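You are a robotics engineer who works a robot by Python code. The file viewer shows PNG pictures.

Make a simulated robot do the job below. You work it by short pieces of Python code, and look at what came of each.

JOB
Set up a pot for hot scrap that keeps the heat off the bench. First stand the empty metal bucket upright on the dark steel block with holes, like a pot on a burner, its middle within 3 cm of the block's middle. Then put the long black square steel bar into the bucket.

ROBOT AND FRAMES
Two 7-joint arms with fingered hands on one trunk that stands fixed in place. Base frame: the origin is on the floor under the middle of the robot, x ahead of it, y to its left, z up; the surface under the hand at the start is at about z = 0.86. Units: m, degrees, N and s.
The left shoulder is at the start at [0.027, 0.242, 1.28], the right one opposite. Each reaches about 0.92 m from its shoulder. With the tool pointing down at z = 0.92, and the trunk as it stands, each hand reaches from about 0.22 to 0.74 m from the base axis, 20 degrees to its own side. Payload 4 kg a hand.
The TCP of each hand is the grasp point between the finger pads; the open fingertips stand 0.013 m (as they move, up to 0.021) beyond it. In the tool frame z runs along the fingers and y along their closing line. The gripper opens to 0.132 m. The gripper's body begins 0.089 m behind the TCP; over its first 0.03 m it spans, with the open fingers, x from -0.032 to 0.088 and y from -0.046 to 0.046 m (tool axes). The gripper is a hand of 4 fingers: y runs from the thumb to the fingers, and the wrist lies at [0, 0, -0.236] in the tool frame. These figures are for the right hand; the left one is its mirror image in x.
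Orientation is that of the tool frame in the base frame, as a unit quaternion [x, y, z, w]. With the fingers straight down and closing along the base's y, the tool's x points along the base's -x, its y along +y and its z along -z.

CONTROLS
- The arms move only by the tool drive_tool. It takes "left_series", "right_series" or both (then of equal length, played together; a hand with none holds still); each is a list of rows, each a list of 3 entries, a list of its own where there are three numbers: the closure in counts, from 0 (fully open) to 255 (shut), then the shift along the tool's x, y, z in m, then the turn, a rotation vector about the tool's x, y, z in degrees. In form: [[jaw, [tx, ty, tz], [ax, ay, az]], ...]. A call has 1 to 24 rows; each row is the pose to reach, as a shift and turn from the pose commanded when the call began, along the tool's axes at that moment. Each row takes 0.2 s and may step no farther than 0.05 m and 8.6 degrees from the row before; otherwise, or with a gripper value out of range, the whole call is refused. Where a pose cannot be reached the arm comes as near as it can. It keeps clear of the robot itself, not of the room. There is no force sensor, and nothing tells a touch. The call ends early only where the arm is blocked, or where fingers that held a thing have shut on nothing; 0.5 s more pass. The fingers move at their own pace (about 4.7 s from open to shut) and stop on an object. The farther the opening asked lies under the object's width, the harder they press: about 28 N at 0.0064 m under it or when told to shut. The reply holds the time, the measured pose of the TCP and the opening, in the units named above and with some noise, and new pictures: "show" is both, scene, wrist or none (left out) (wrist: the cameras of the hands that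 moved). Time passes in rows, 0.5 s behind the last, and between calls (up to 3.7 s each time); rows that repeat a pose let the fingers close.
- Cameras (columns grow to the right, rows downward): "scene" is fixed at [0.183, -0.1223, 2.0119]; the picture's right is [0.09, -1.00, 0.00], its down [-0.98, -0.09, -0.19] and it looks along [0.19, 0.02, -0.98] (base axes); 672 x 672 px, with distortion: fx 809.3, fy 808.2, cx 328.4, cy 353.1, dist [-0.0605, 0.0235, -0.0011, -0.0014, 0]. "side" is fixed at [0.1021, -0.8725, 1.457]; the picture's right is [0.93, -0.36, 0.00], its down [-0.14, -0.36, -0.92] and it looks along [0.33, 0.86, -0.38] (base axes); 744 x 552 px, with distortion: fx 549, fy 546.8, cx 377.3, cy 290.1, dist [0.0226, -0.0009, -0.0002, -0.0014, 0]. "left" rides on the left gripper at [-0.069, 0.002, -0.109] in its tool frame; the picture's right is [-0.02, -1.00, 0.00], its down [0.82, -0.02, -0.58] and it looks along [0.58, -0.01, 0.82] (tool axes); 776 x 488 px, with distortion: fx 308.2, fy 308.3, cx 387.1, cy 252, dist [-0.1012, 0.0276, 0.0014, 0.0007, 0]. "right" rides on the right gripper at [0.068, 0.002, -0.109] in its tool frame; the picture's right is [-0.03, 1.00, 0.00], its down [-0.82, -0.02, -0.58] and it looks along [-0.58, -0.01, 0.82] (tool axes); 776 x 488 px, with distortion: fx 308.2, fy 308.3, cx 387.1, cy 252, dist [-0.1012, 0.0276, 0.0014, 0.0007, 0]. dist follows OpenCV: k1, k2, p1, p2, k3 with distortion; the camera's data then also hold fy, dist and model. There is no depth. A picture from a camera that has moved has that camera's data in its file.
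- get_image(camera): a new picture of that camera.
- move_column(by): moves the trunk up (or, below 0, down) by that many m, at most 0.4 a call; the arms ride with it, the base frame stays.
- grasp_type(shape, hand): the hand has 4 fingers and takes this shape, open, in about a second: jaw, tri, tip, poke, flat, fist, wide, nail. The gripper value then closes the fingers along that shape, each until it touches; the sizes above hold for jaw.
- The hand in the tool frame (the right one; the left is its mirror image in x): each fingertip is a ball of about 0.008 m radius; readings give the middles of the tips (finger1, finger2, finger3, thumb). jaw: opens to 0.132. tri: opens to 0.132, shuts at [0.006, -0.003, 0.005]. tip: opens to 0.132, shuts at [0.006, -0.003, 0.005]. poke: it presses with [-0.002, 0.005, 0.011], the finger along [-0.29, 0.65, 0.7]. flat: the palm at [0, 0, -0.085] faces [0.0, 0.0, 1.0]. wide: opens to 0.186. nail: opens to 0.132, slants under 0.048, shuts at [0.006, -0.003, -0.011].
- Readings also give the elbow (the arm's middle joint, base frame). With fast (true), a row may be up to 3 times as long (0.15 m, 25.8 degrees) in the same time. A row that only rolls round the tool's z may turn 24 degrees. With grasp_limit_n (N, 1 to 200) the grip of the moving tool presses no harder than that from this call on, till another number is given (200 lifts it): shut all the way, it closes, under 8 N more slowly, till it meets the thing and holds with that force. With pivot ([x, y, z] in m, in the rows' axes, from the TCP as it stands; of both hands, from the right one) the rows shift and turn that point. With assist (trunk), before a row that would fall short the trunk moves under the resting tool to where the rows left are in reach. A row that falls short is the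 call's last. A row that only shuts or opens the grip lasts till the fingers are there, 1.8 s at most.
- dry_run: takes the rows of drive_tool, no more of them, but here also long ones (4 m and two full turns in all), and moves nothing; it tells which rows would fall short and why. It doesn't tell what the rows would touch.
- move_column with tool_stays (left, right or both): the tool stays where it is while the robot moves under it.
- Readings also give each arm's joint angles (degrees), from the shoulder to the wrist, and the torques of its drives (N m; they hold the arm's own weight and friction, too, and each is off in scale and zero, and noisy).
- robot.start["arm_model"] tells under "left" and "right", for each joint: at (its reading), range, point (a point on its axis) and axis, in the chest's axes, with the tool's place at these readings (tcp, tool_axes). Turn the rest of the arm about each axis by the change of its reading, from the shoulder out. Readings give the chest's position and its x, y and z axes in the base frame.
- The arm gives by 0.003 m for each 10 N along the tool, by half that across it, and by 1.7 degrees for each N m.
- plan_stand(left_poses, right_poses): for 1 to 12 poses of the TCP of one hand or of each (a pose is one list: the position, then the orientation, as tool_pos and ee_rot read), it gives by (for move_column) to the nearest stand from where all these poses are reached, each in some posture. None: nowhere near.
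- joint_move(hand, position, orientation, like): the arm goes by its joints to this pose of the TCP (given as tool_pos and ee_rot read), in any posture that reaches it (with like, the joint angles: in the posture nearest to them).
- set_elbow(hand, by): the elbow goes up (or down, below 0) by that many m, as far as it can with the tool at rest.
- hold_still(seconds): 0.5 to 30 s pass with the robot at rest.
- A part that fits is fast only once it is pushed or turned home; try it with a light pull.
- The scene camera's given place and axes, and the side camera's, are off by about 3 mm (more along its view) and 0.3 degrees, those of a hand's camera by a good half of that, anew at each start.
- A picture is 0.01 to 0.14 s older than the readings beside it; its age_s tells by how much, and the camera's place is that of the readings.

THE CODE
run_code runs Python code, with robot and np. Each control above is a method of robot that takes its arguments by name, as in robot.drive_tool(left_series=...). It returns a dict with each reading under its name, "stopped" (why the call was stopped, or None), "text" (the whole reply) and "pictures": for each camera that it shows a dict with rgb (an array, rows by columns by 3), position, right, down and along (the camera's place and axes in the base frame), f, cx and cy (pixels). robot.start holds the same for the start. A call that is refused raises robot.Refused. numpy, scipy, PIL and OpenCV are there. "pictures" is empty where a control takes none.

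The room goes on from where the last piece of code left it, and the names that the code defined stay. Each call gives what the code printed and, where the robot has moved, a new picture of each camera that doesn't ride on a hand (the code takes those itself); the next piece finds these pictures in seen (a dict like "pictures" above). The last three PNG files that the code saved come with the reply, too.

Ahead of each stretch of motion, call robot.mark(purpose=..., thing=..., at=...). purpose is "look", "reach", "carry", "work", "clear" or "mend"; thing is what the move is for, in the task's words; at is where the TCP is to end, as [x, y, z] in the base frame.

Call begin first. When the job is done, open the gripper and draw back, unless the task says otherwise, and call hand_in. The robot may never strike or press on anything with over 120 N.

Request:
begin()

```text
The code runs in /workdir/runs/start0.
t: 0.0
left_tool_pos: [0.4646, 0.0755, 1.4197]
left_ee_rot: [0.0, 1.0, 0.0, 0.0]
left_gripper_width: 0.1321
left_shape: jaw
left_fingertips: [[-0.0183, 0.074, 0.0056], [0.0178, 0.0736, 0.0051], [0.0188, -0.0747, 0.0046], [-0.0185, -0.0739, 0.005]]
left_joint angles: [131.2, 16.0, -88.1, 67.0, -57.4, 115.2, -30.9]
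left_joint torques: [16.07, 1.84, 8.45, -4.25, 0.04, -0.05, -0.29]
left_elbow: [0.2937, 0.3115, 1.5036]
right_tool_pos: [0.4151, -0.3046, 1.3533]
right_ee_rot: [-0.001, 1.0, 0.0, 0.0]
right_gripper_width: 0.1318
right_shape: jaw
right_fingertips: [[0.0172, 0.0742, 0.005], [-0.0171, 0.0743, 0.0042], [-0.0182, -0.0744, 0.0043], [0.018, -0.0748, 0.0053]]
right_joint angles: [-9.0, 146.7, 25.6, 96.4, -34.4, 88.7, 114.8]
right_joint torques: [9.01, 7.7, 4.19, -3.85, 0.22, 0.12, -0.11]
right_elbow: [0.109, -0.4273, 1.57]
trunk travel left (down, up): [-0.506, 0.249]
chest position: [0.0075, 0.0004, 1.2792]
chest axes: [[0.9996, -0.0004, -0.0265], [0.0004, 1.0, 0.0], [0.0265, 0.0, 0.9996]]
at 0 s; pictures: scene, side
```

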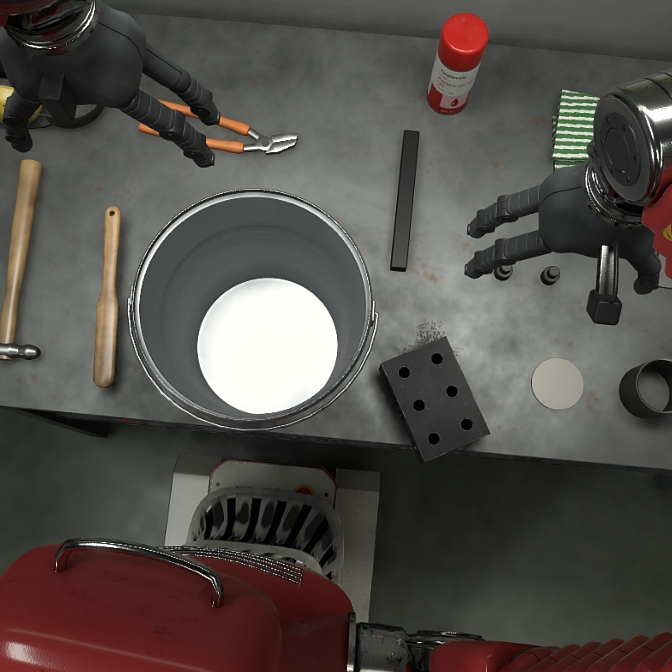

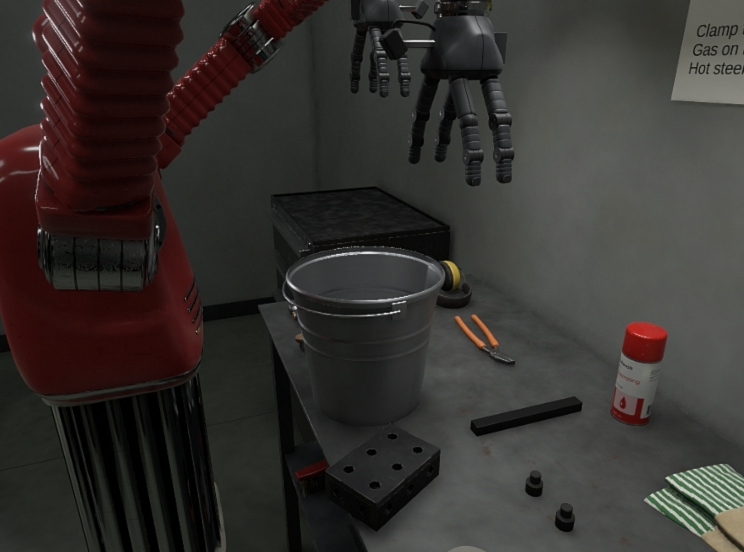

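```python
import cv2, json
from PIL import Image
print(robot.start.keys())
print(robot.start['arm_model'])
P={}
for c in ['scene','side','left','right']:
    r=robot.get_image(camera=c)
    p=r['pictures'][c]
    P[c]=p
    print(c,{k:v for k,v in p.items() if k!='rgb'})
    Image.fromarray(p['rgb']).save(f'{c}0.png')
def up(img,box,s,name):
    x0,y0,x1,y1=box
    im=cv2.resize(img[y0:y1,x0:x1],None,fx=s,fy=s,interpolation=cv2.INTER_CUBIC)
    Image.fromarray(im).save(name)
up(P['scene']['rgb'],(110,110,510,480),3,'a.png')
```

```text
dict_keys(['stopped', 'text', 't', 'left_tool_pos', 'left_ee_rot', 'left_gripper_width', 'left_shape', 'left_fingertips', 'left_joint angles', 'left_joint torques', 'left_elbow', 'right_tool_pos', 'right_ee_rot', 'right_gripper_width', 'right_shape', 'right_fingertips', 'right_joint angles', 'right_joint torques', 'right_elbow', 'trunk travel left (down, up)', 'chest position', 'chest axes', 'pictures', 'arm_model'])
{'left': {'at': [131.24, 16.01, -88.1, 66.97, -57.44, 115.22, -30.93], 'range': [[-66.0, 170.0], [-23.0, 147.0], [-147.0, 147.0], [2.0, 144.0], [-164.0, 164.0], [-115.0, 115.0], [-172.0, 172.0]], 'point': [[0.019, 0.1705, 0.0015], [0.019, 0.2424, 0.0015], [0.0957, 0.2717, 0.0687], [0.2802, 0.3103, 0.2321], [0.3458, 0.2487, 0.2934], [0.4463, 0.0764, 0.3907], [0.4478, 0.0764, 0.3357]], 'axis': [[0.0, -1.0, 0.0], [-0.6597, 0.0, 0.7515], [-0.7224, -0.2759, -0.6341], [0.6662, -0.0319, -0.7451], [-0.4531, 0.7762, -0.4384], [0.8578, 0.5135, 0.0227], [-0.0266, 0.0002, 0.9996]], 'slides': [False, False, False, False, False, False, False], 'tcp': [0.4526, 0.0764, 0.1544], 'tool_axes': [[-0.9996, 0.0004, -0.0266], [0.0004, 1.0, -0.0002], [0.0266, -0.0002, -0.9996]]}, 'right': {'at': [-8.98, 146.7, 25.57, 96.37, -34.44, 88.68, 114.83], 'range':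 [[-66.0, 170.0], [-23.0, 147.0], [-147.0, 147.0], [2.0, 144.0], [-164.0, 164.0], [-115.0, 115.0], [-172.0, 172.0]], 'point': [[0.019, -0.1704, 0.0015], [0.019, -0.2424, 0.0015], [0.0328, -0.3006, 0.0891], [0.0935, -0.4254, 0.2963], [0.1955, -0.3972, 0.3222], [0.397, -0.3041, 0.3225], [0.3985, -0.3041, 0.2676]], 'axis': [[0.0, -1.0, 0.0], [-0.9879, 0.0, 0.1553], [0.1298, -0.549, 0.8257], [-0.3494, 0.754, 0.5563], [0.9078, 0.4194, 0.0018], [-0.4193, 0.9078, -0.0112], [0.0272, 0.0002, -0.9996]], 'slides': [False, False, False, False, False, False, False], 'tcp': [0.4034, -0.304, 0.0863], 'tool_axes': [[-0.9996, 0.0004, -0.0272], [0.0004, 1.0, 0.0002], [0.0272, 0.0002, -0.9996]]}}
scene {'position': array([ 0.183 , -0.1223,  2.0119]), 'right': array([ 0.0938, -0.9956,  0.    ]), 'down': array([-0.9767, -0.092 , -0.1941]), 'along': array([ 0.1933,  0.0182, -0.981 ]), 'f': 809.3, 'cx': 328.4, 'cy': 353.1, 'fy': 808.2, 'dist': array([-0.0605,  0.0235, -0.0011, -0.0014,  0.    ]), 'model': 'radial', 'age_s': 0.111}
side {'position': array([ 0.1021, -0.8725,  1.457 ]), 'right': array([ 0.9347, -0.3553,  0.    ]), 'down': array([-0.1361, -0.358 , -0.9238]), 'along': array([ 0.3282,  0.8635, -0.383 ]), 'f': 549.0, 'cx': 377.3, 'cy': 290.1, 'fy': 546.8, 'dist': array([ 0.0226, -0.0009, -0.0002, -0.0014,  0.    ]), 'model': 'radial', 'age_s': 0.113}
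left {'position': array([0.534 , 0.0775, 1.5294]), 'right': array([ 2.510e-02, -9.997e-01,  4.000e-04]), 'down': array([-0.8153, -0.0202,  0.5787]), 'along': array([-0.5786, -0.0148, -0.8155]), 'f': 308.2, 'cx': 387.1, 'cy': 252.0, 'fy': 308.3, 'dist': array([-0.1012,  0.0276,  0.0014,  0.0007,  0.    ]), 'model': 'radial', 'age_s': 0.045}
right {'position': array([ 0.3458, -0.3025,  1.4622]), 'right': array([0.0274, 0.9997, 0.0013]), 'down': array([ 0.816 , -0.0232,  0.5776]), 'along': array([ 0.5775, -0.0147, -0.8163]), 'f': 308.2, 'cx': 387.1, 'cy': 252.0, 'fy': 308.3, 'dist': array([-0.1012,  0.0276,  0.0014,  0.0007,  0.    ]), 'model': 'radial', 'age_s': 0.053}
at 0 s; pictures: left0.png, right0.png, a.png
```

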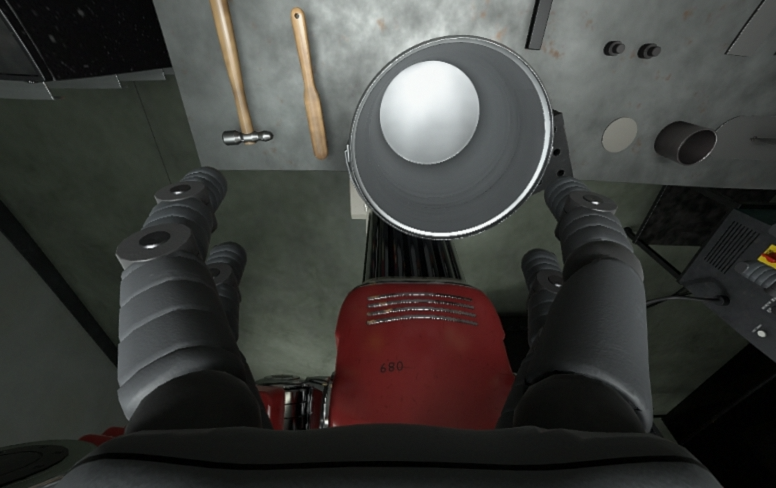

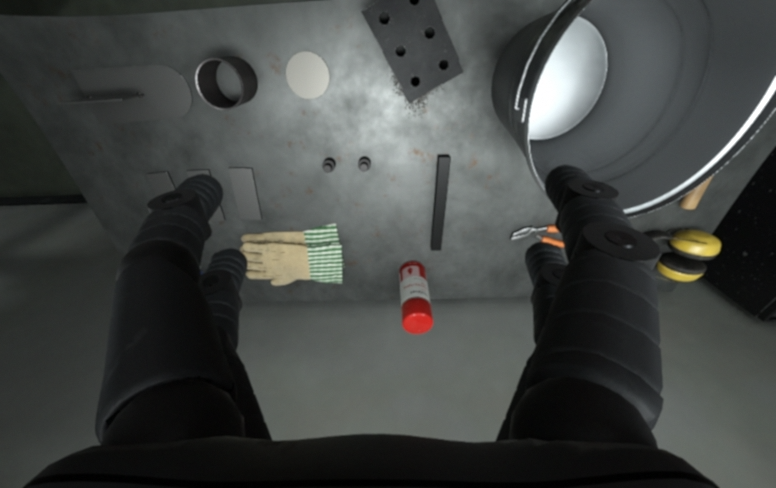

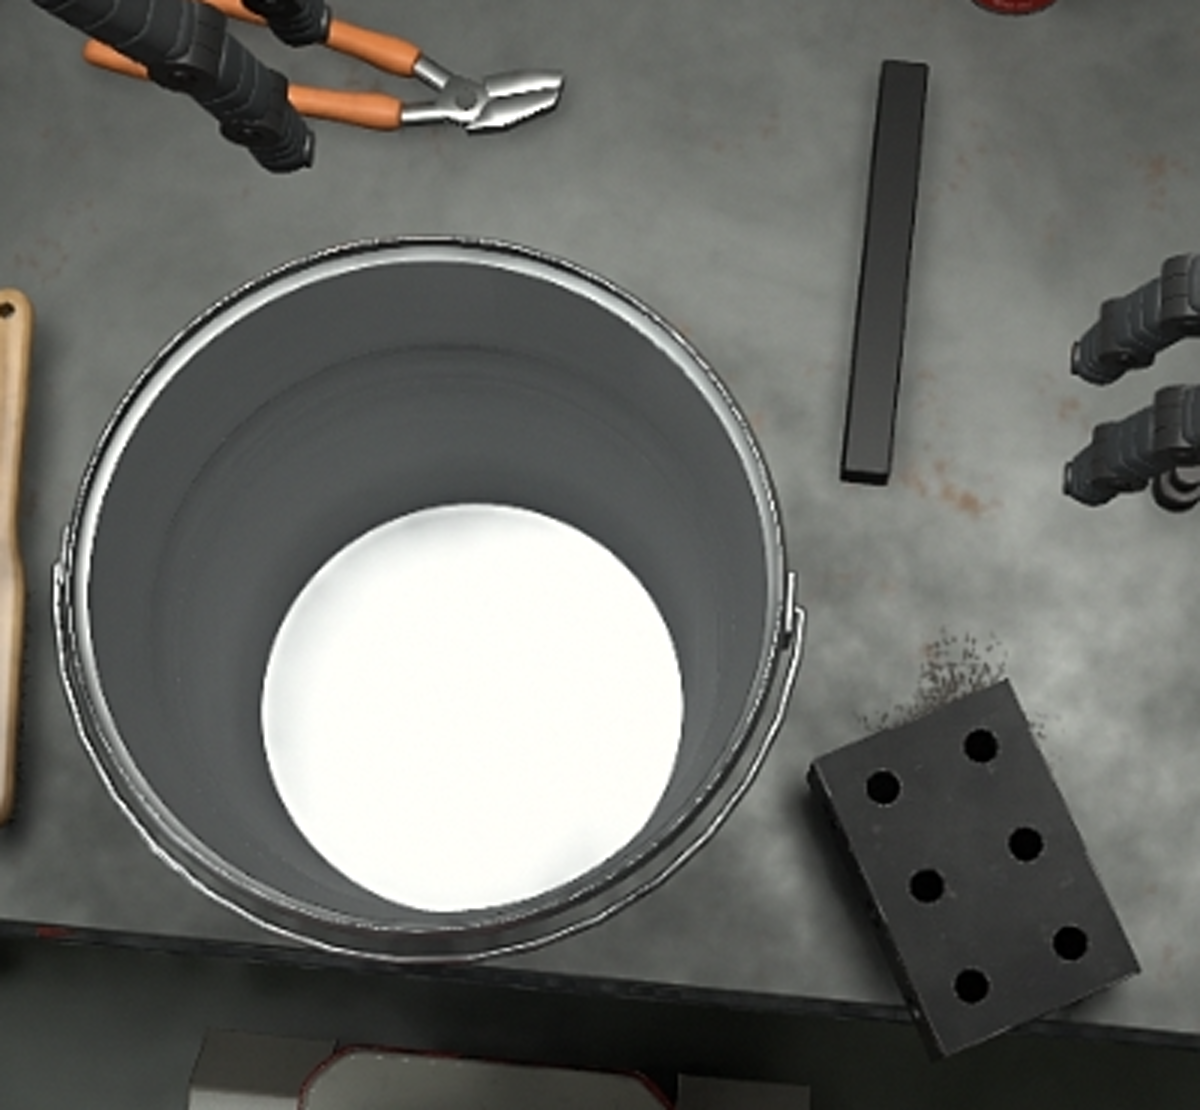

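```python
def K(p): return np.array([[p['f'],0,p['cx']],[0,p.get('fy',p['f']),p['cy']],[0,0,1]])
def Rm(p):
    M=np.array([p['right'],p['down'],p['along']],float)
    U,S,Vt=np.linalg.svd(M); return U@Vt
def ray(p,uv):
    n=cv2.undistortPointsIter(np.array([[uv]],float),K(p),np.array(p['dist'],float),None,None,(3,50,1e-9))[0,0]
    d=Rm(p).T@np.array([n[0],n[1],1]); return np.array(p['position'],float),d/np.linalg.norm(d)
def onz(p,uv,z):
    o,d=ray(p,uv); return o+d*(z-o[2])/d[2]
def proj(p,X):
    X=np.atleast_2d(np.array(X,float)); Xc=(X-np.array(p['position']))@Rm(p).T
    return cv2.projectPoints(Xc,np.zeros(3),np.zeros(3),K(p),np.array(p['dist'],float))[0][:,0]
def tri(obs):
    A=np.zeros((3,3));b=np.zeros(3)
    for p,uv in obs:
        o,d=ray(p,uv);M=np.eye(3)-np.outer(d,d);A+=M;b+=M@o
    X=np.linalg.solve(A,b)
    return X,[np.round(proj(p,X)[0]-uv,1) for p,uv in obs]
def up(img,box,s,name,gam=1.0):
    x0,y0,x1,y1=box
    im=(255*(img[y0:y1,x0:x1]/255.)**gam).astype(np.uint8)
    im=cv2.resize(im,None,fx=s,fy=s,interpolation=cv2.INTER_CUBIC)
    Image.fromarray(im).save(name)
up(P['side']['rgb'],(260,230,600,550),3.5,'a.png',0.7)
up(P['right']['rgb'],(340,0,640,270),4,'b.png',0.8)
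up(P['left']['rgb'],(330,10,590,260),4,'c.png',0.8)
```

```text
at 0 s; pictures: a.png, b.png, c.png
```

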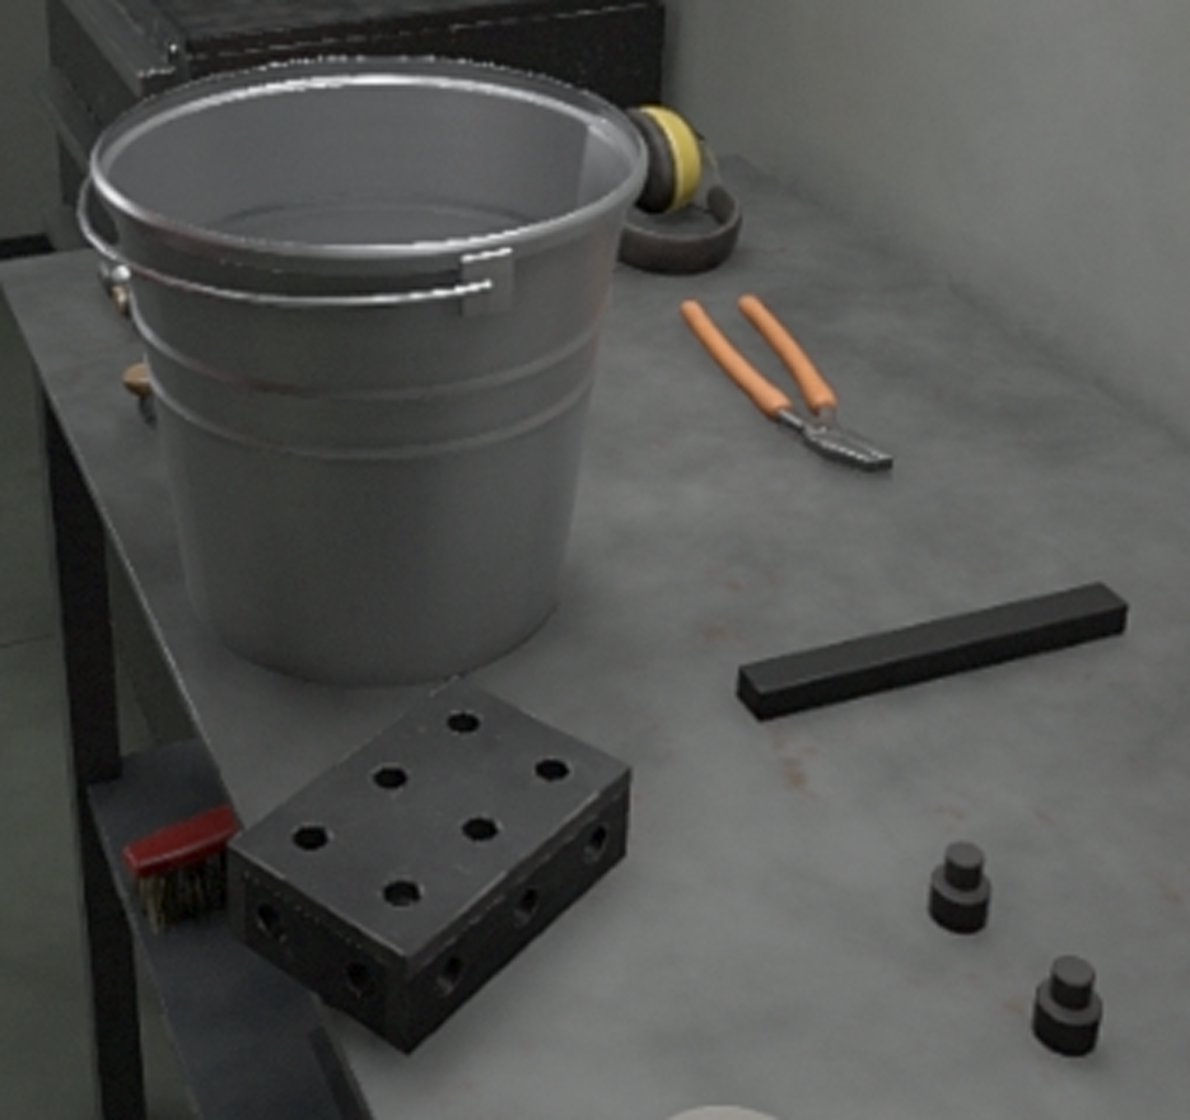

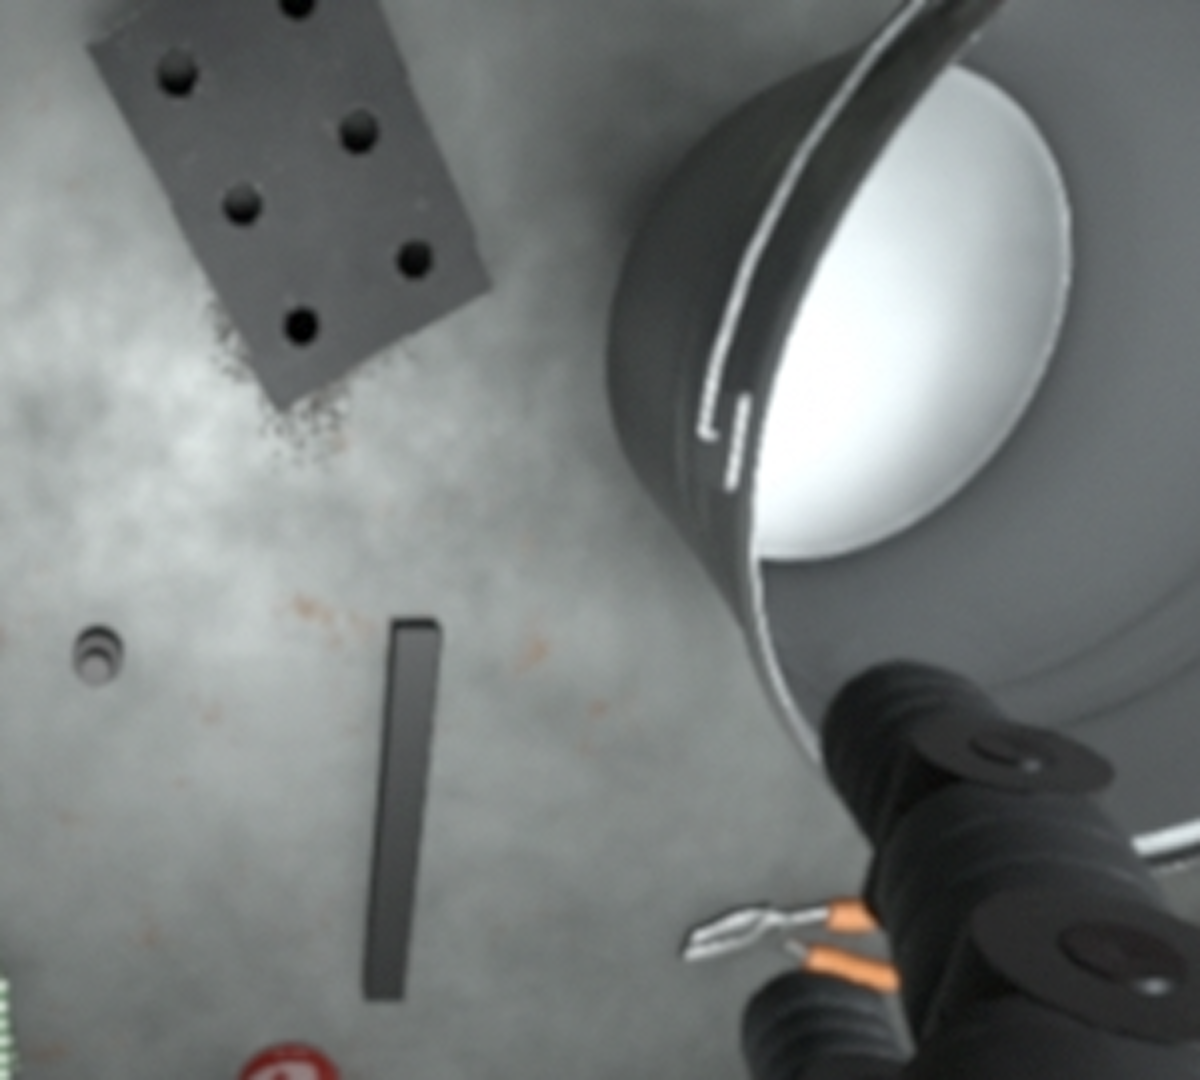

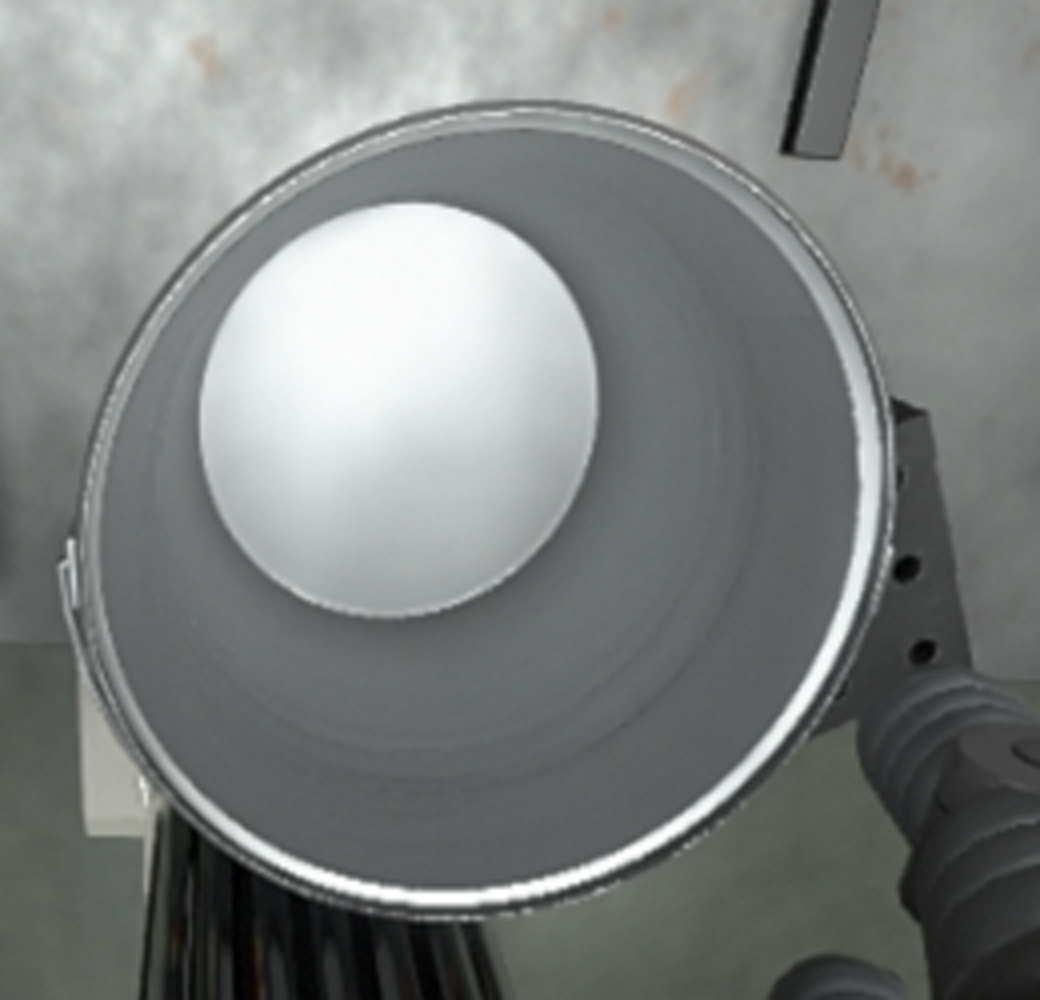

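```python
np.set_printoptions(precision=4,suppress=True)
def cv(box,s): return lambda u,v:(box[0]+(u+.5)/s-.5,box[1]+(v+.5)/s-.5)
sc=cv((110,110),3); sd=cv((260,230),3.5); rt=cv((340,0),4); lf=cv((330,10),4)
S,D,Rr,L=P['scene'],P['side'],P['right'],P['left']
H=[[(S,sc(883,787)),(D,sd(463,722)),(Rr,rt(414,259))],
[(S,sc(981,746)),(D,sd(551,770)),(Rr,rt(301,326))],
[(S,sc(927,886)),(D,sd(390,777)),(Rr,rt(358,131))],
[(S,sc(1025,844)),(D,sd(480,828)),(Rr,rt(242,204))],
[(S,sc(971,986)),(D,sd(310,837))],
[(S,sc(1070,943)),(D,sd(401,893)),(Rr,rt(177,74))]]
hs=[]
for h in H:
    X,e=tri(h);hs.append(X);print(X,e)
print('mid',np.mean(hs,0))
print('corners')
for h in [[(S,sc(815,762)),(D,sd(459,677)),(Rr,rt(493,288))],[(S,sc(1007,680)),(D,sd(631,768)),(Rr,rt(281,411))],[(S,sc(1140,971)),(D,sd(406,957)),(Rr,rt(86,48))],[(S,sc(946,1056)),(D,sd(229,843))]]:
    print(*tri(h))
print('bar')
for h in [[(S,sc(843,471)),(D,sd(738,668)),(Rr,rt(441,630)),(L,lf(794,152))],[(S,sc(888,474)),(D,sd(760,694)),(Rr,rt(394,628)),(L,lf(841,157))],[(S,sc(885,61)),(D,sd(1102,583)),(Rr,rt(404,1000))],[(S,sc(928,64)),(D,sd(1129,605)),(Rr,rt(365,999))]]:
    print(*tri(h))
from scipy.optimize import least_squares
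def fitcirc(obs,x0):
    def res(x):
        out=[]
        t=np.linspace(0,2*np.pi,3000)
        C=np.c_[x[0]+x[3]*np.cos(t),x[1]+x[3]*np.sin(t),np.full_like(t,x[2])]
        for p,pts in obs:
            q=proj(p,C)
            for uv in pts:
                d=np.linalg.norm(q-uv,axis=1);i=min(d.argmin(),len(t)-2)
                tt=q[i+1]-q[i];tt/=np.linalg.norm(tt)
                w=uv-q[i];out.append(tt[0]*w[1]-tt[1]*w[0])
        return np.array(out)
    r=least_squares(res,x0,diff_step=1e-4);return r.x,np.round(r.fun,1)
rim=[(S,[sc(*a) for a in [(440,236),(74,600),(786,590),(430,930),(200,322),(680,340)]]),
(D,[sd(*a) for a in [(91,165),(648,160),(370,57),(350,261)]]),
(L,[lf(*a) for a in [(530,99),(894,470),(450,920),(79,560),(230,213),(770,185)]])]
print('rim outer',*fitcirc(rim,[.4,0,1.1,.14]))
bot=[(S,[sc(*a) for a in [(480,504),(262,710),(683,705),(450,911),(330,555),(620,560)]]),
(L,[lf(*a) for a in [(410,202),(598,395),(390,618),(199,415)]]),(Rr,[rt(*a) for a in [(1071,240),(800,561),(960,67),(980,455)]])]
print('bottom inner',*fitcirc(bot,[.4,0,.87,.1]))
```

```text
[ 0.3794 -0.211   0.9081] [array([1.5, 3.2]), array([0.6, 0.1]), array([1.7, 2.3])]
[ 0.4032 -0.2551  0.9076] [array([1.7, 3.1]), array([0.7, 0.1]), array([1.9, 2. ])]
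[ 0.3351 -0.2349  0.9085] [array([1.7, 3.3]), array([ 0.4, -0.1]), array([1.8, 2.7])]
[ 0.359  -0.2788  0.9083] [array([2. , 3.1]), array([ 0.3, -0.1]), array([2.1, 2.5])]
[ 0.2936 -0.2554  0.9054] [array([-0.5,  1.6]), array([ 1.6, -0.3])]
[ 0.315  -0.3026  0.9083] [array([2.1, 3.4]), array([ 0.5, -0.3]), array([2.3, 2.7])]
mid [ 0.3476 -0.2563  0.9077]
corners
[ 0.3897 -0.1786  0.9075] [array([1.5, 2.2]), array([0. , 0.3]), array([1.5, 1.9])]
[ 0.4365 -0.2643  0.9061] [array([1. , 2.6]), array([0. , 0.1]), array([1. , 2.2])]
[ 0.3052 -0.3355  0.9083] [array([2.3, 3.3]), array([ 0.9, -0.4]), array([2.5, 2.4])]
[ 0.2609 -0.2465  0.9051] [array([-0.4,  1.6]), array([ 1.5, -0.3])]
bar
[ 0.5403 -0.1822  0.8765] [array([1.4, 2.4]), array([0.6, 0.2]), array([1.6, 0.8]), array([ 0.1, -0.6])]
[ 0.5398 -0.2047  0.8766] [array([1.7, 3.1]), array([0.7, 0.2]), array([1.9, 1.2]), array([ 0.1, -0.6])]
[ 0.7594 -0.1859  0.877 ] [array([0.9, 1.6]), array([0.5, 0.5]), array([1.1, 1. ])]
[ 0.7589 -0.208   0.8769] [array([1. , 2.2]), array([0.6, 0.7]), array([1.4, 1.3])]
rim outer [ 0.4096 -0.0131  1.116   0.1374] [ 1.8 -2.4 -0.4 -2.9  0.4 -0.6  3.3 -0.2  0.9  2.5 -0.6 -0.3  2.6  0.5
  0.3 -0.1]
bottom inner [ 0.4094 -0.0125  0.8676  0.1016] [ 1.5  0.2 -0.4 -3.1  2.6  1.1 -1.1 -0.5  1.4  0.4 -0.7 -1.3  2.6 -4.4]
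at 0 s; pictures: none, as the robot has not moved
```

```python
up(P['side']['rgb'],(275,240,455,340),7,'a.png',0.8)
up(P['scene']['rgb'],(300,240,400,440),6,'b.png',0.8)
up(P['scene']['rgb'],(115,220,215,420),6,'c.png',0.8)
```

```text
at 0 s; pictures: a.png, b.png, c.png
```

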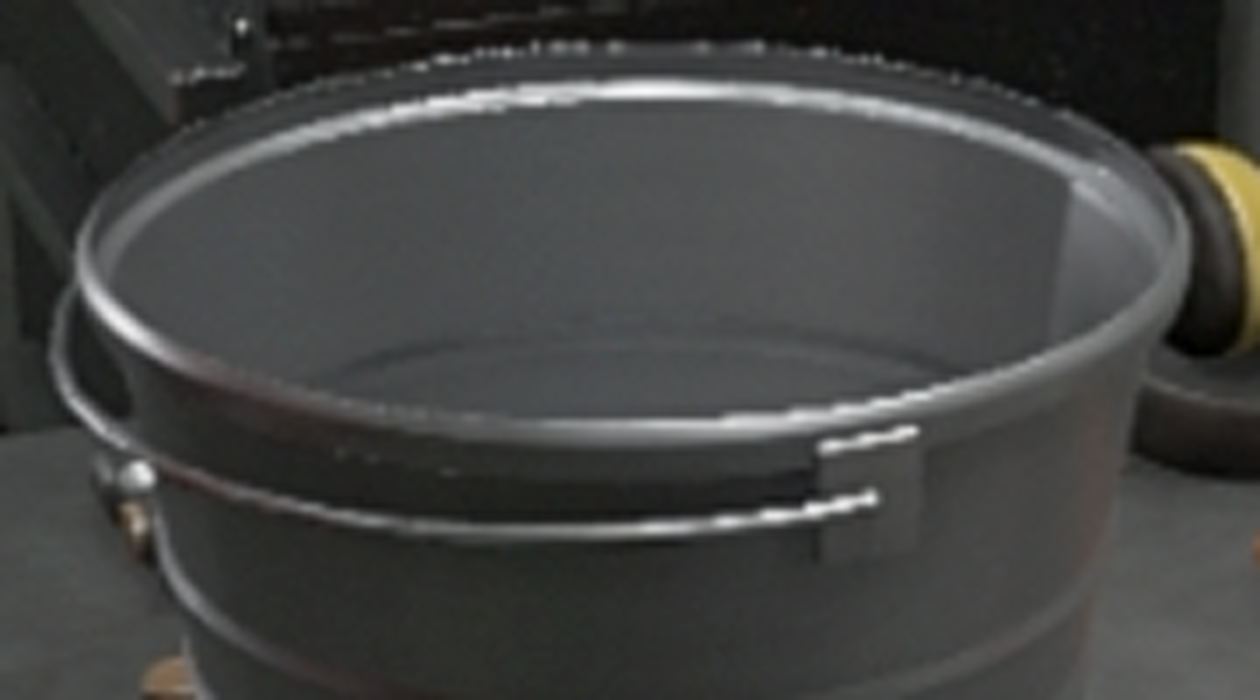

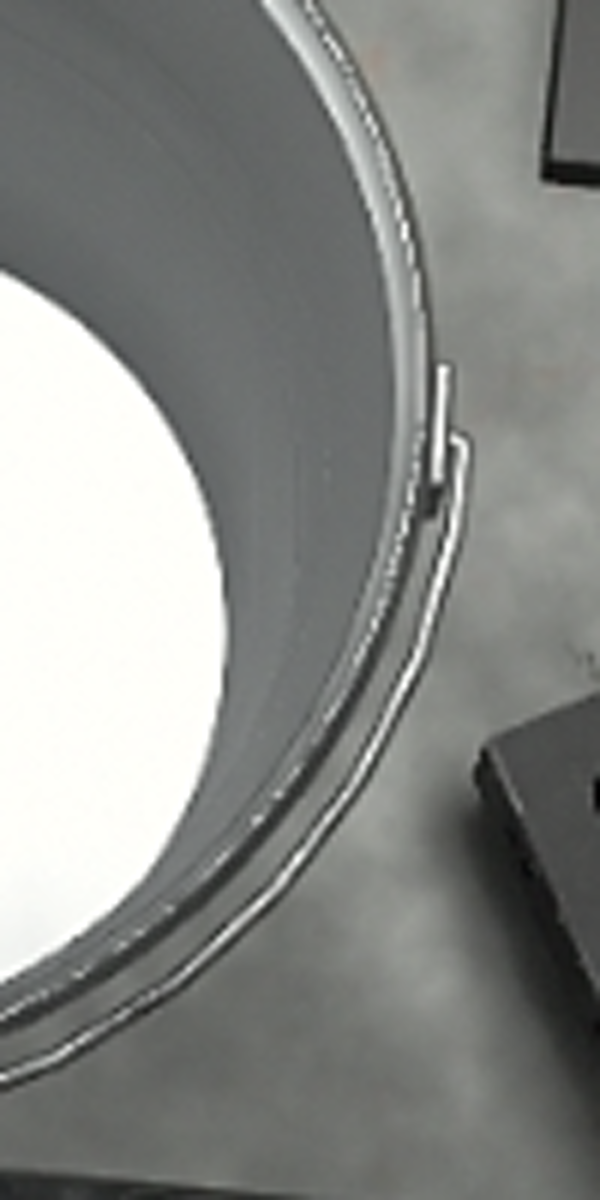

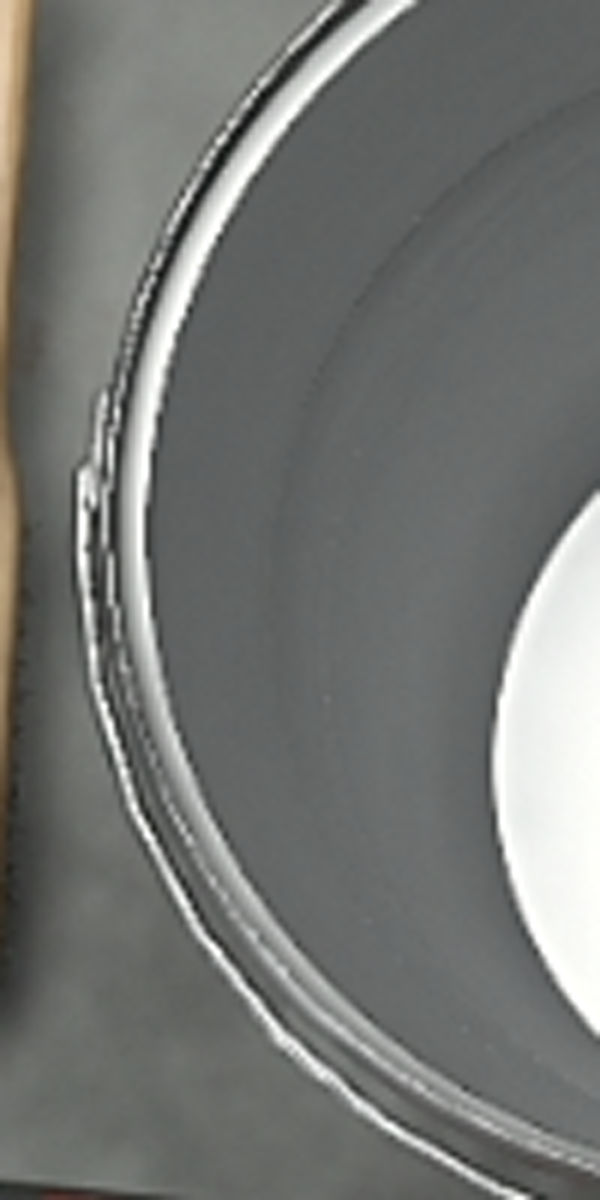

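```python
from scipy.spatial.transform import Rotation as Rot
sd2=cv((275,240),7); sc2=cv((300,240),6); sc3=cv((115,220),6)
pts=[
dict(S=sc(883,787),D=sd(463,722),R=rt(414,259)),
dict(S=sc(981,746),D=sd(551,770),R=rt(301,326)),
dict(S=sc(927,886),D=sd(390,777),R=rt(358,131)),
dict(S=sc(1025,844),D=sd(480,828),R=rt(242,204),L=lf(906,568)),
dict(S=sc(971,986),D=sd(310,837)),
dict(S=sc(1070,943),D=sd(401,893),R=rt(177,74),L=lf(923,651)),
dict(S=sc(843,471),D=sd(738,668),R=rt(441,630),L=lf(794,152)),
dict(S=sc(888,474),D=sd(760,694),R=rt(394,628),L=lf(841,157)),
dict(S=sc(885,61),D=sd(1102,583),R=rt(404,1000)),
dict(S=sc(928,64),D=sd(1129,605),R=rt(365,999)),
dict(S=sc2(444,366),D=sd2(916,430),R=rt(731,488)),
dict(S=sc2(437,484),D=sd2(822,446),R=rt(745,396)),
dict(S=sc2(463,440),D=sd2(874,497),R=rt(706,434)),
dict(S=sc3(84,470),L=lf(63,567)),
dict(S=sc(466,97),D=sd(817,430),R=rt(768,918)),
]
C0=dict(S=S,D=D,R=Rr,L=L);names='SDRL'
def adj(p,v):
    q=dict(p);M=Rm(p)@Rot.from_rotvec(v[3:]).as_matrix().T
    q['right'],q['down'],q['along']=M;q['position']=np.array(p['position'])+v[:3];return q
rimo=dict(S=[sc(*a) for a in [(440,236),(200,322),(680,340)]]+[sc2(436,340),sc2(318,0),sc2(300,790),sc2(100,970),sc3(335,0),sc3(133,300)],
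 D=[sd2(*a) for a in [(75,265),(1192,240),(640,42),(300,82),(1000,86)]],
 L=[lf(*a) for a in [(530,99),(894,470),(450,920),(79,560),(230,213),(770,185)]])
boti=dict(S=bot[0][1],L=bot[1][1],R=bot[2][1][:3])
def raycirc(o,d,c,r):
    t=np.linspace(0,2*np.pi,1440);C=np.c_[c[0]+r*np.cos(t),c[1]+r*np.sin(t),np.full_like(t,c[2])]-o
    return np.linalg.norm(np.cross(C,d),axis=1).min()
def res(x):
    cams={n:adj(C0[n],x[6*i:6*i+6]) for i,n in enumerate(names)}
    out=[]
    for i,n in enumerate(names):
        k=1 if n in 'SD' else .6
        out+=list(x[6*i:6*i+3]/(.003*k))+list(x[6*i+3:6*i+6]/np.radians(.3*k))
    X=x[31:].reshape(-1,3)
    for Xi,o in zip(X,pts):
        for n,uv in o.items(): out+=list((proj(cams[n],Xi)[0]-uv)/.4)
    cx,cy,zr,rr,rb,zb,r0=x[24:31]
    for n,l in rimo.items():
        for uv in l:
            o,d=ray(cams[n],uv);out.append((raycirc(o,d,(cx,cy,zr),rr)-rb)/.0008)
    out.append((rb-.005)/.0005)
    for n,l in boti.items():
        for uv in l:
            q=onz(cams[n],uv,zb);out.append((np.hypot(q[0]-cx,q[1]-cy)-r0)/.001)
    return np.array(out)
X0=np.array([tri([(C0[n],uv) for n,uv in o.items()])[0] for o in pts])
r=least_squares(res,np.r_[np.zeros(24),.4095,-.013,1.112,.129,.005,.867,.1016,X0.ravel()],x_scale=.001,loss='soft_l1')
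x=r.x;print(r.cost,len(r.fun));print(x[:24].reshape(4,6));print(x[24:31]);print(x[31:].reshape(-1,3))
CA={n:adj(C0[n],x[6*i:6*i+6]) for i,n in enumerate(names)};BA=x.copy()
XX=x[31:].reshape(-1,3);print('block',XX[:6].mean(0),'bar',XX[6:10].mean(0))
print(np.round(r.fun[-36:],1))
print('inner edges',[np.hypot(*(onz(CA['S'],uv,x[26])[:2]-x[24:26])) for uv in [sc2(394,400),sc2(262,0),sc3(147,500),sc3(418,0),sc(440,263)]])
# bail
for uv in [sc2(425,655),sc2(283,882),sc2(65,1052),sc(430,959)]:
    o,d=ray(CA['S'],uv)
    print([ (z,np.round((proj(CA['D'],onz(CA['S'],uv,z))[0]-(275,240))*7).tolist(), round(np.hypot(*(onz(CA['S'],uv,z)[:2]-x[24:26])),4)) for z in (1.08,1.09,1.1)])
print('bench',tri([(CA['S'],sc(886,485)),(CA['D'],sd(760,721)),(CA['R'],rt(392,617))]))
```

```text
30.373285939822974 152
[[-0.0001 -0.0003  0.0063 -0.0031  0.0053  0.0008]
 [-0.0013  0.0033  0.0001 -0.0005  0.0006 -0.0042]
 [ 0.0011 -0.0004 -0.0009  0.0047 -0.0021  0.0003]
 [-0.0005 -0.0003 -0.0002 -0.003   0.0003  0.0017]]
[ 0.4071 -0.0145  1.1159  0.1337  0.005   0.8708  0.1014]
[[ 0.3782 -0.2123  0.9109]
 [ 0.4018 -0.2563  0.9104]
 [ 0.334  -0.2361  0.9111]
 [ 0.3578 -0.2797  0.9107]
 [ 0.2901 -0.2596  0.911 ]
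 [ 0.3139 -0.3035  0.9108]
 [ 0.5389 -0.1836  0.8789]
 [ 0.5386 -0.2059  0.879 ]
 [ 0.7567 -0.1876  0.8797]
 [ 0.7565 -0.2095  0.8797]
 [ 0.4227 -0.1544  1.1136]
 [ 0.3992 -0.1552  1.1136]
 [ 0.411  -0.1595  1.1016]
 [ 0.4013  0.1304  1.1033]
 [ 0.7149  0.022   0.8721]]
block [ 0.346  -0.2579  0.9108] bar [ 0.6477 -0.1966  0.8793]
[ 0.5  3.2 -0.4 -2.6 -2.5  0.7  0.2 -0.  -1.6  0.1  0.4  1.2  0.9 -0.5
  0.4  0.5  0.1 -1.2  0.9 -1.2  0.4  0.6  0.1 -1.4 -0.6  0.8 -0.5  0.5
 -0.1  0.1 -0.7  0.5  0.4 -0.1  1.6 -0.4]
inner edges [np.float64(0.13108721364425246), np.float64(0.12992777143202563), np.float64(0.1292633042221512), np.float64(0.128297689587547), np.float64(0.12748300848352043)]
[(1.08, [706.0, 603.0], np.float64(0.1465)), (1.09, [697.0, 563.0], np.float64(0.1466)), (1.1, [687.0, 522.0], np.float64(0.1468))]
[(1.08, [467.0, 593.0], np.float64(0.1443)), (1.09, [459.0, 553.0], np.float64(0.1451)), (1.1, [451.0, 513.0], np.float64(0.1459))]
[(1.08, [258.0, 548.0], np.float64(0.1436)), (1.09, [252.0, 510.0], np.float64(0.1447)), (1.1, [245.0, 471.0], np.float64(0.1458))]
[(1.08, [95.0, 455.0], np.float64(0.1434)), (1.09, [90.0, 419.0], np.float64(0.1444)), (1.1, [85.0, 383.0], np.float64(0.1454))]
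bench (array([ 0.5386, -0.2057,  0.8626]), [array([-0.2, -0.3]), array([-0.4, -0. ]), array([-0.3,  0. ])])
at 0 s; pictures: none, as the robot has not moved
```

```python
R0=Rot.from_quat([0,1,0,0])
def ori(yaw=0,pitch=0,roll=0):
    # pitch>0: fingers point forward(+x); roll>0: fingers point to -y
    return Rot.from_euler('z',yaw,degrees=True)*Rot.from_euler('x',-roll,degrees=True)*Rot.from_euler('y',-pitch,degrees=True)*R0
def pose(p,R): return [float(v) for v in list(p)+list(R.as_quat())]
for xg in (0.648,0.62,0.60,0.58):
    for pit,rol in ((0,0),(8,8),(10,15),(15,15)):
        r=robot.plan_stand(left_poses=[pose((xg,-.196,.875),ori(0,pit,rol))])
        print(xg,pit,rol,r['text'][:200].replace('\n',' | '))
print(r)
for xg in (0.7,0.75,0.8,0.85,0.9):
  for z in (0.875,0.6,0.4):
    r=robot.plan_stand(left_poses=[pose((xg,.24,z),ori())]);print(xg,z,r['text'][:200].replace('\n',' | '))
```

```text
0.648 0 0 by: None
0.648 8 8 by: None
0.648 10 15 by: None
0.648 15 15 by: -0.3
0.62 0 0 by: None
0.62 8 8 by: None
0.62 10 15 by: -0.3
0.62 15 15 by: -0.3
0.6 0 0 by: None
0.6 8 8 by: -0.3
0.6 10 15 by: -0.3
0.6 15 15 by: -0.3
0.58 0 0 by: None
0.58 8 8 by: -0.3
0.58 10 15 by: -0.3
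0.58 15 15 by: -0.3
{'stopped': None, 'text': 'by: -0.3', 'by': -0.3, 'pictures': {}}
0.7 0.875 by: -0.3
0.7 0.6 by: -0.5
0.7 0.4 by: -0.5
0.75 0.875 by: None
0.75 0.6 by: -0.5
0.75 0.4 by: -0.5
0.8 0.875 by: None
0.8 0.6 by: -0.5
0.8 0.4 by: None
0.85 0.875 by: None
0.85 0.6 by: None
0.85 0.4 by: None
0.9 0.875 by: None
0.9 0.6 by: None
0.9 0.4 by: None
at 0 s; pictures: scene, side
```

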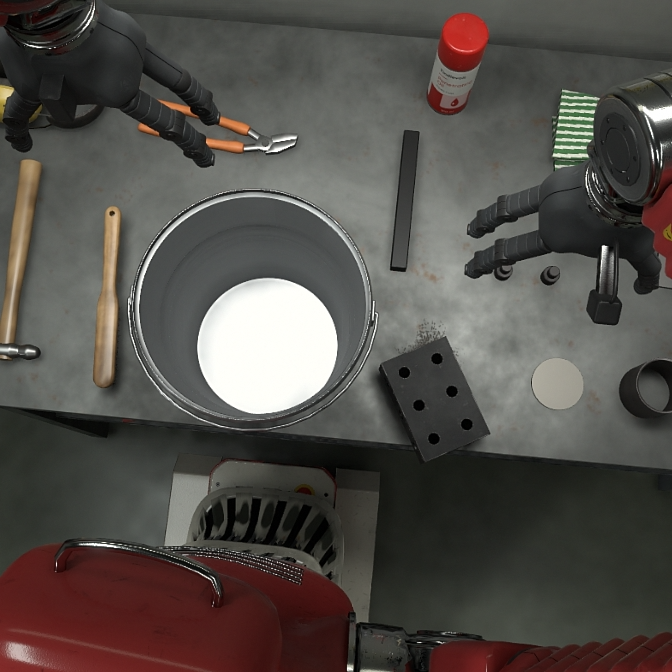

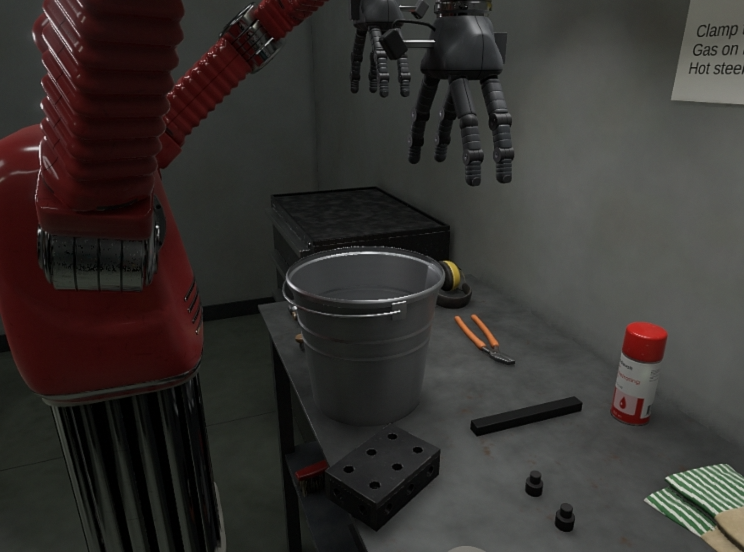

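```python
AM=robot.start['arm_model']
st=robot.start
def chest(s): return np.array(s['chest position']),np.array(s['chest axes']).T
def fk(hand,q,s=None,dz=0):
    s=s or st;m=AM[hand];cp,cR=chest(s)
    R=np.eye(3);t=np.zeros(3);pts=[];axs=[]
    for i in range(7):
        p=np.array(m['point'][i]);a=np.array(m['axis'][i]);a/=np.linalg.norm(a)
        pts.append(R@p+t);axs.append(R@a)
        Ri=Rot.from_rotvec(a*np.radians(q[i]-m['at'][i])).as_matrix()
        t=t+R@(p-Ri@p);R=R@Ri
    tcp=R@np.array(m['tcp'])+t;TR=R@np.array(m['tool_axes']).T
    cp=cp+[0,0,dz]
    return cR@tcp+cp,Rot.from_matrix(cR@TR),np.array(pts)@cR.T+cp,np.array(axs)@cR.T
for h in ('left','right'):
    p,R,pt,ax=fk(h,st[h+'_joint angles']);print(p,R.as_quat());print(pt)
def ik(hand,p,R,q0,dz=0,w=.0005,marg=3,s=None):
    rg=np.array(AM[hand]['range']);q0=np.array(q0,float)
    def f(q):
        a,b,_,_=fk(hand,q,s,dz);return np.r_[(a-p)*10,(b*R.inv()).as_rotvec()*2,w*np.radians(q-q0)*10]
    r=least_squares(f,np.clip(q0,rg[:,0]+marg+.01,rg[:,1]-marg-.01),bounds=(rg[:,0]+marg,rg[:,1]-marg))
    return r.x,np.linalg.norm(r.fun[:3])/10,np.degrees(np.linalg.norm(r.fun[3:6])/2)
cmd={h:(np.array(st[h+'_tool_pos']),R0) for h in ('left','right')}
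def row(h,j,p,R,base=None):
    p0,Q=base or cmd[h]
    return [int(round(j)),[float(v) for v in Q.inv().apply(np.array(p)-p0)],[float(v) for v in (Q.inv()*R).as_rotvec(degrees=True)]]
g=np.array([.623,-.196,.88])
r=robot.dry_run(right_series=[row('right',160,(.56,-.24,1.15),ori(-1,2)),row('right',160,(.623,-.196,.98),ori(-1,2)),row('right',160,g,ori(-1,2))]);print(r['text'])
print(robot.plan_stand(right_poses=[pose(g,ori(-1,2))])['text'])
rng=np.random.default_rng(0);rg=np.array(AM['right']['range'])
for k in range(14):
    q0=st['right_joint angles'] if k==0 else rng.uniform(rg[:,0],rg[:,1])
    q,e,a=ik('right',g,ori(-1,2),q0);print(np.round(q),round(e,4),round(a,1),fk('right',q)[2][3])
```

```text
[0.4639 0.0764 1.4211] [ 0.0006  1.     -0.0002 -0.0005]
[[0.0266 0.1709 1.2802]
 [0.0266 0.2428 1.2802]
 [0.1051 0.272  1.3453]
 [0.294  0.3105 1.5036]
 [0.3612 0.2488 1.5631]
 [0.4642 0.0764 1.6575]
 [0.4641 0.0764 1.6025]]
[ 0.4127 -0.3034  1.3546] [-0.0002  1.      0.0003 -0.0002]
[[ 0.0265 -0.17    1.2802]
 [ 0.0264 -0.242   1.2802]
 [ 0.0426 -0.3002  1.3674]
 [ 0.1087 -0.425   1.5729]
 [ 0.2114 -0.3968  1.596 ]
 [ 0.4128 -0.3036  1.5909]
 [ 0.4128 -0.3036  1.536 ]]
right hand would fall short: row 2, 3 (row 2: joint 1, 2 at its end (1 is at the shoulder); short by 0.106 m and 0.0 degrees; another posture of the arm reaches the last pose; with assist the robot looks for a place from which the rows are in reach)
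right fingertips at the last pose, as now bent (base frame): [[0.605, -0.121, 0.875], [0.641, -0.122, 0.877], [0.638, -0.27, 0.877], [0.602, -0.269, 0.875]]
by: -0.3
[-63. 144.  32.  99. -77.  29. 140.] 0.1001 17.1 [ 0.3043 -0.4368  1.3839]
[ 100.   14. -144.   63.  -53.   49.  123.] 0.0 0.0 [ 0.3736 -0.3105  1.3064]
[  98.  -20.  144.   56. -129.  -55. -109.] 0.009 3.0 [ 0.3656 -0.1383  1.2915]
[  98.  -20.  144.   56. -129.  -55. -109.] 0.009 3.0 [ 0.3656 -0.1383  1.2915]
[-63. 144.  32.  99. -77.  29. 140.] 0.1001 17.1 [ 0.3043 -0.4368  1.3839]
[  48.    6.  -20.   63. -161.  104.  106.] 0.0 0.0 [ 0.3011 -0.2712  1.0574]
[ 104.   21. -144.   93. -115.   36. -169.] 0.0305 24.4 [ 0.3597 -0.3541  1.3281]
[ 104.   21. -144.   93. -115.   36. -169.] 0.0305 24.4 [ 0.3597 -0.3541  1.3281]
[ 104.   21. -144.   93. -115.   36. -169.] 0.0305 24.4 [ 0.3597 -0.3541  1.3281]
[  51.   12.  -32.   63.   31. -101.  -67.] 0.0 0.0 [ 0.3073 -0.3007  1.0715]
[ 68. -20. 144.   5. 161. -73. -51.] 0.0594 44.3 [ 0.328  -0.1383  1.1246]
[ 62.  23. -62.  63.  58. -89. -56.] 0.0 0.0 [ 0.3276 -0.3536  1.1293]
[ 167.  125.  144.  123.  149.   35. -169.] 0.2198 60.9 [-0.0042 -0.5207  1.0627]
[  50.   12.  -31.   63. -150.  101.  112.] 0.0 0.0 [ 0.3069 -0.2988  1.0703]
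at 0 s; pictures: scene, side
```

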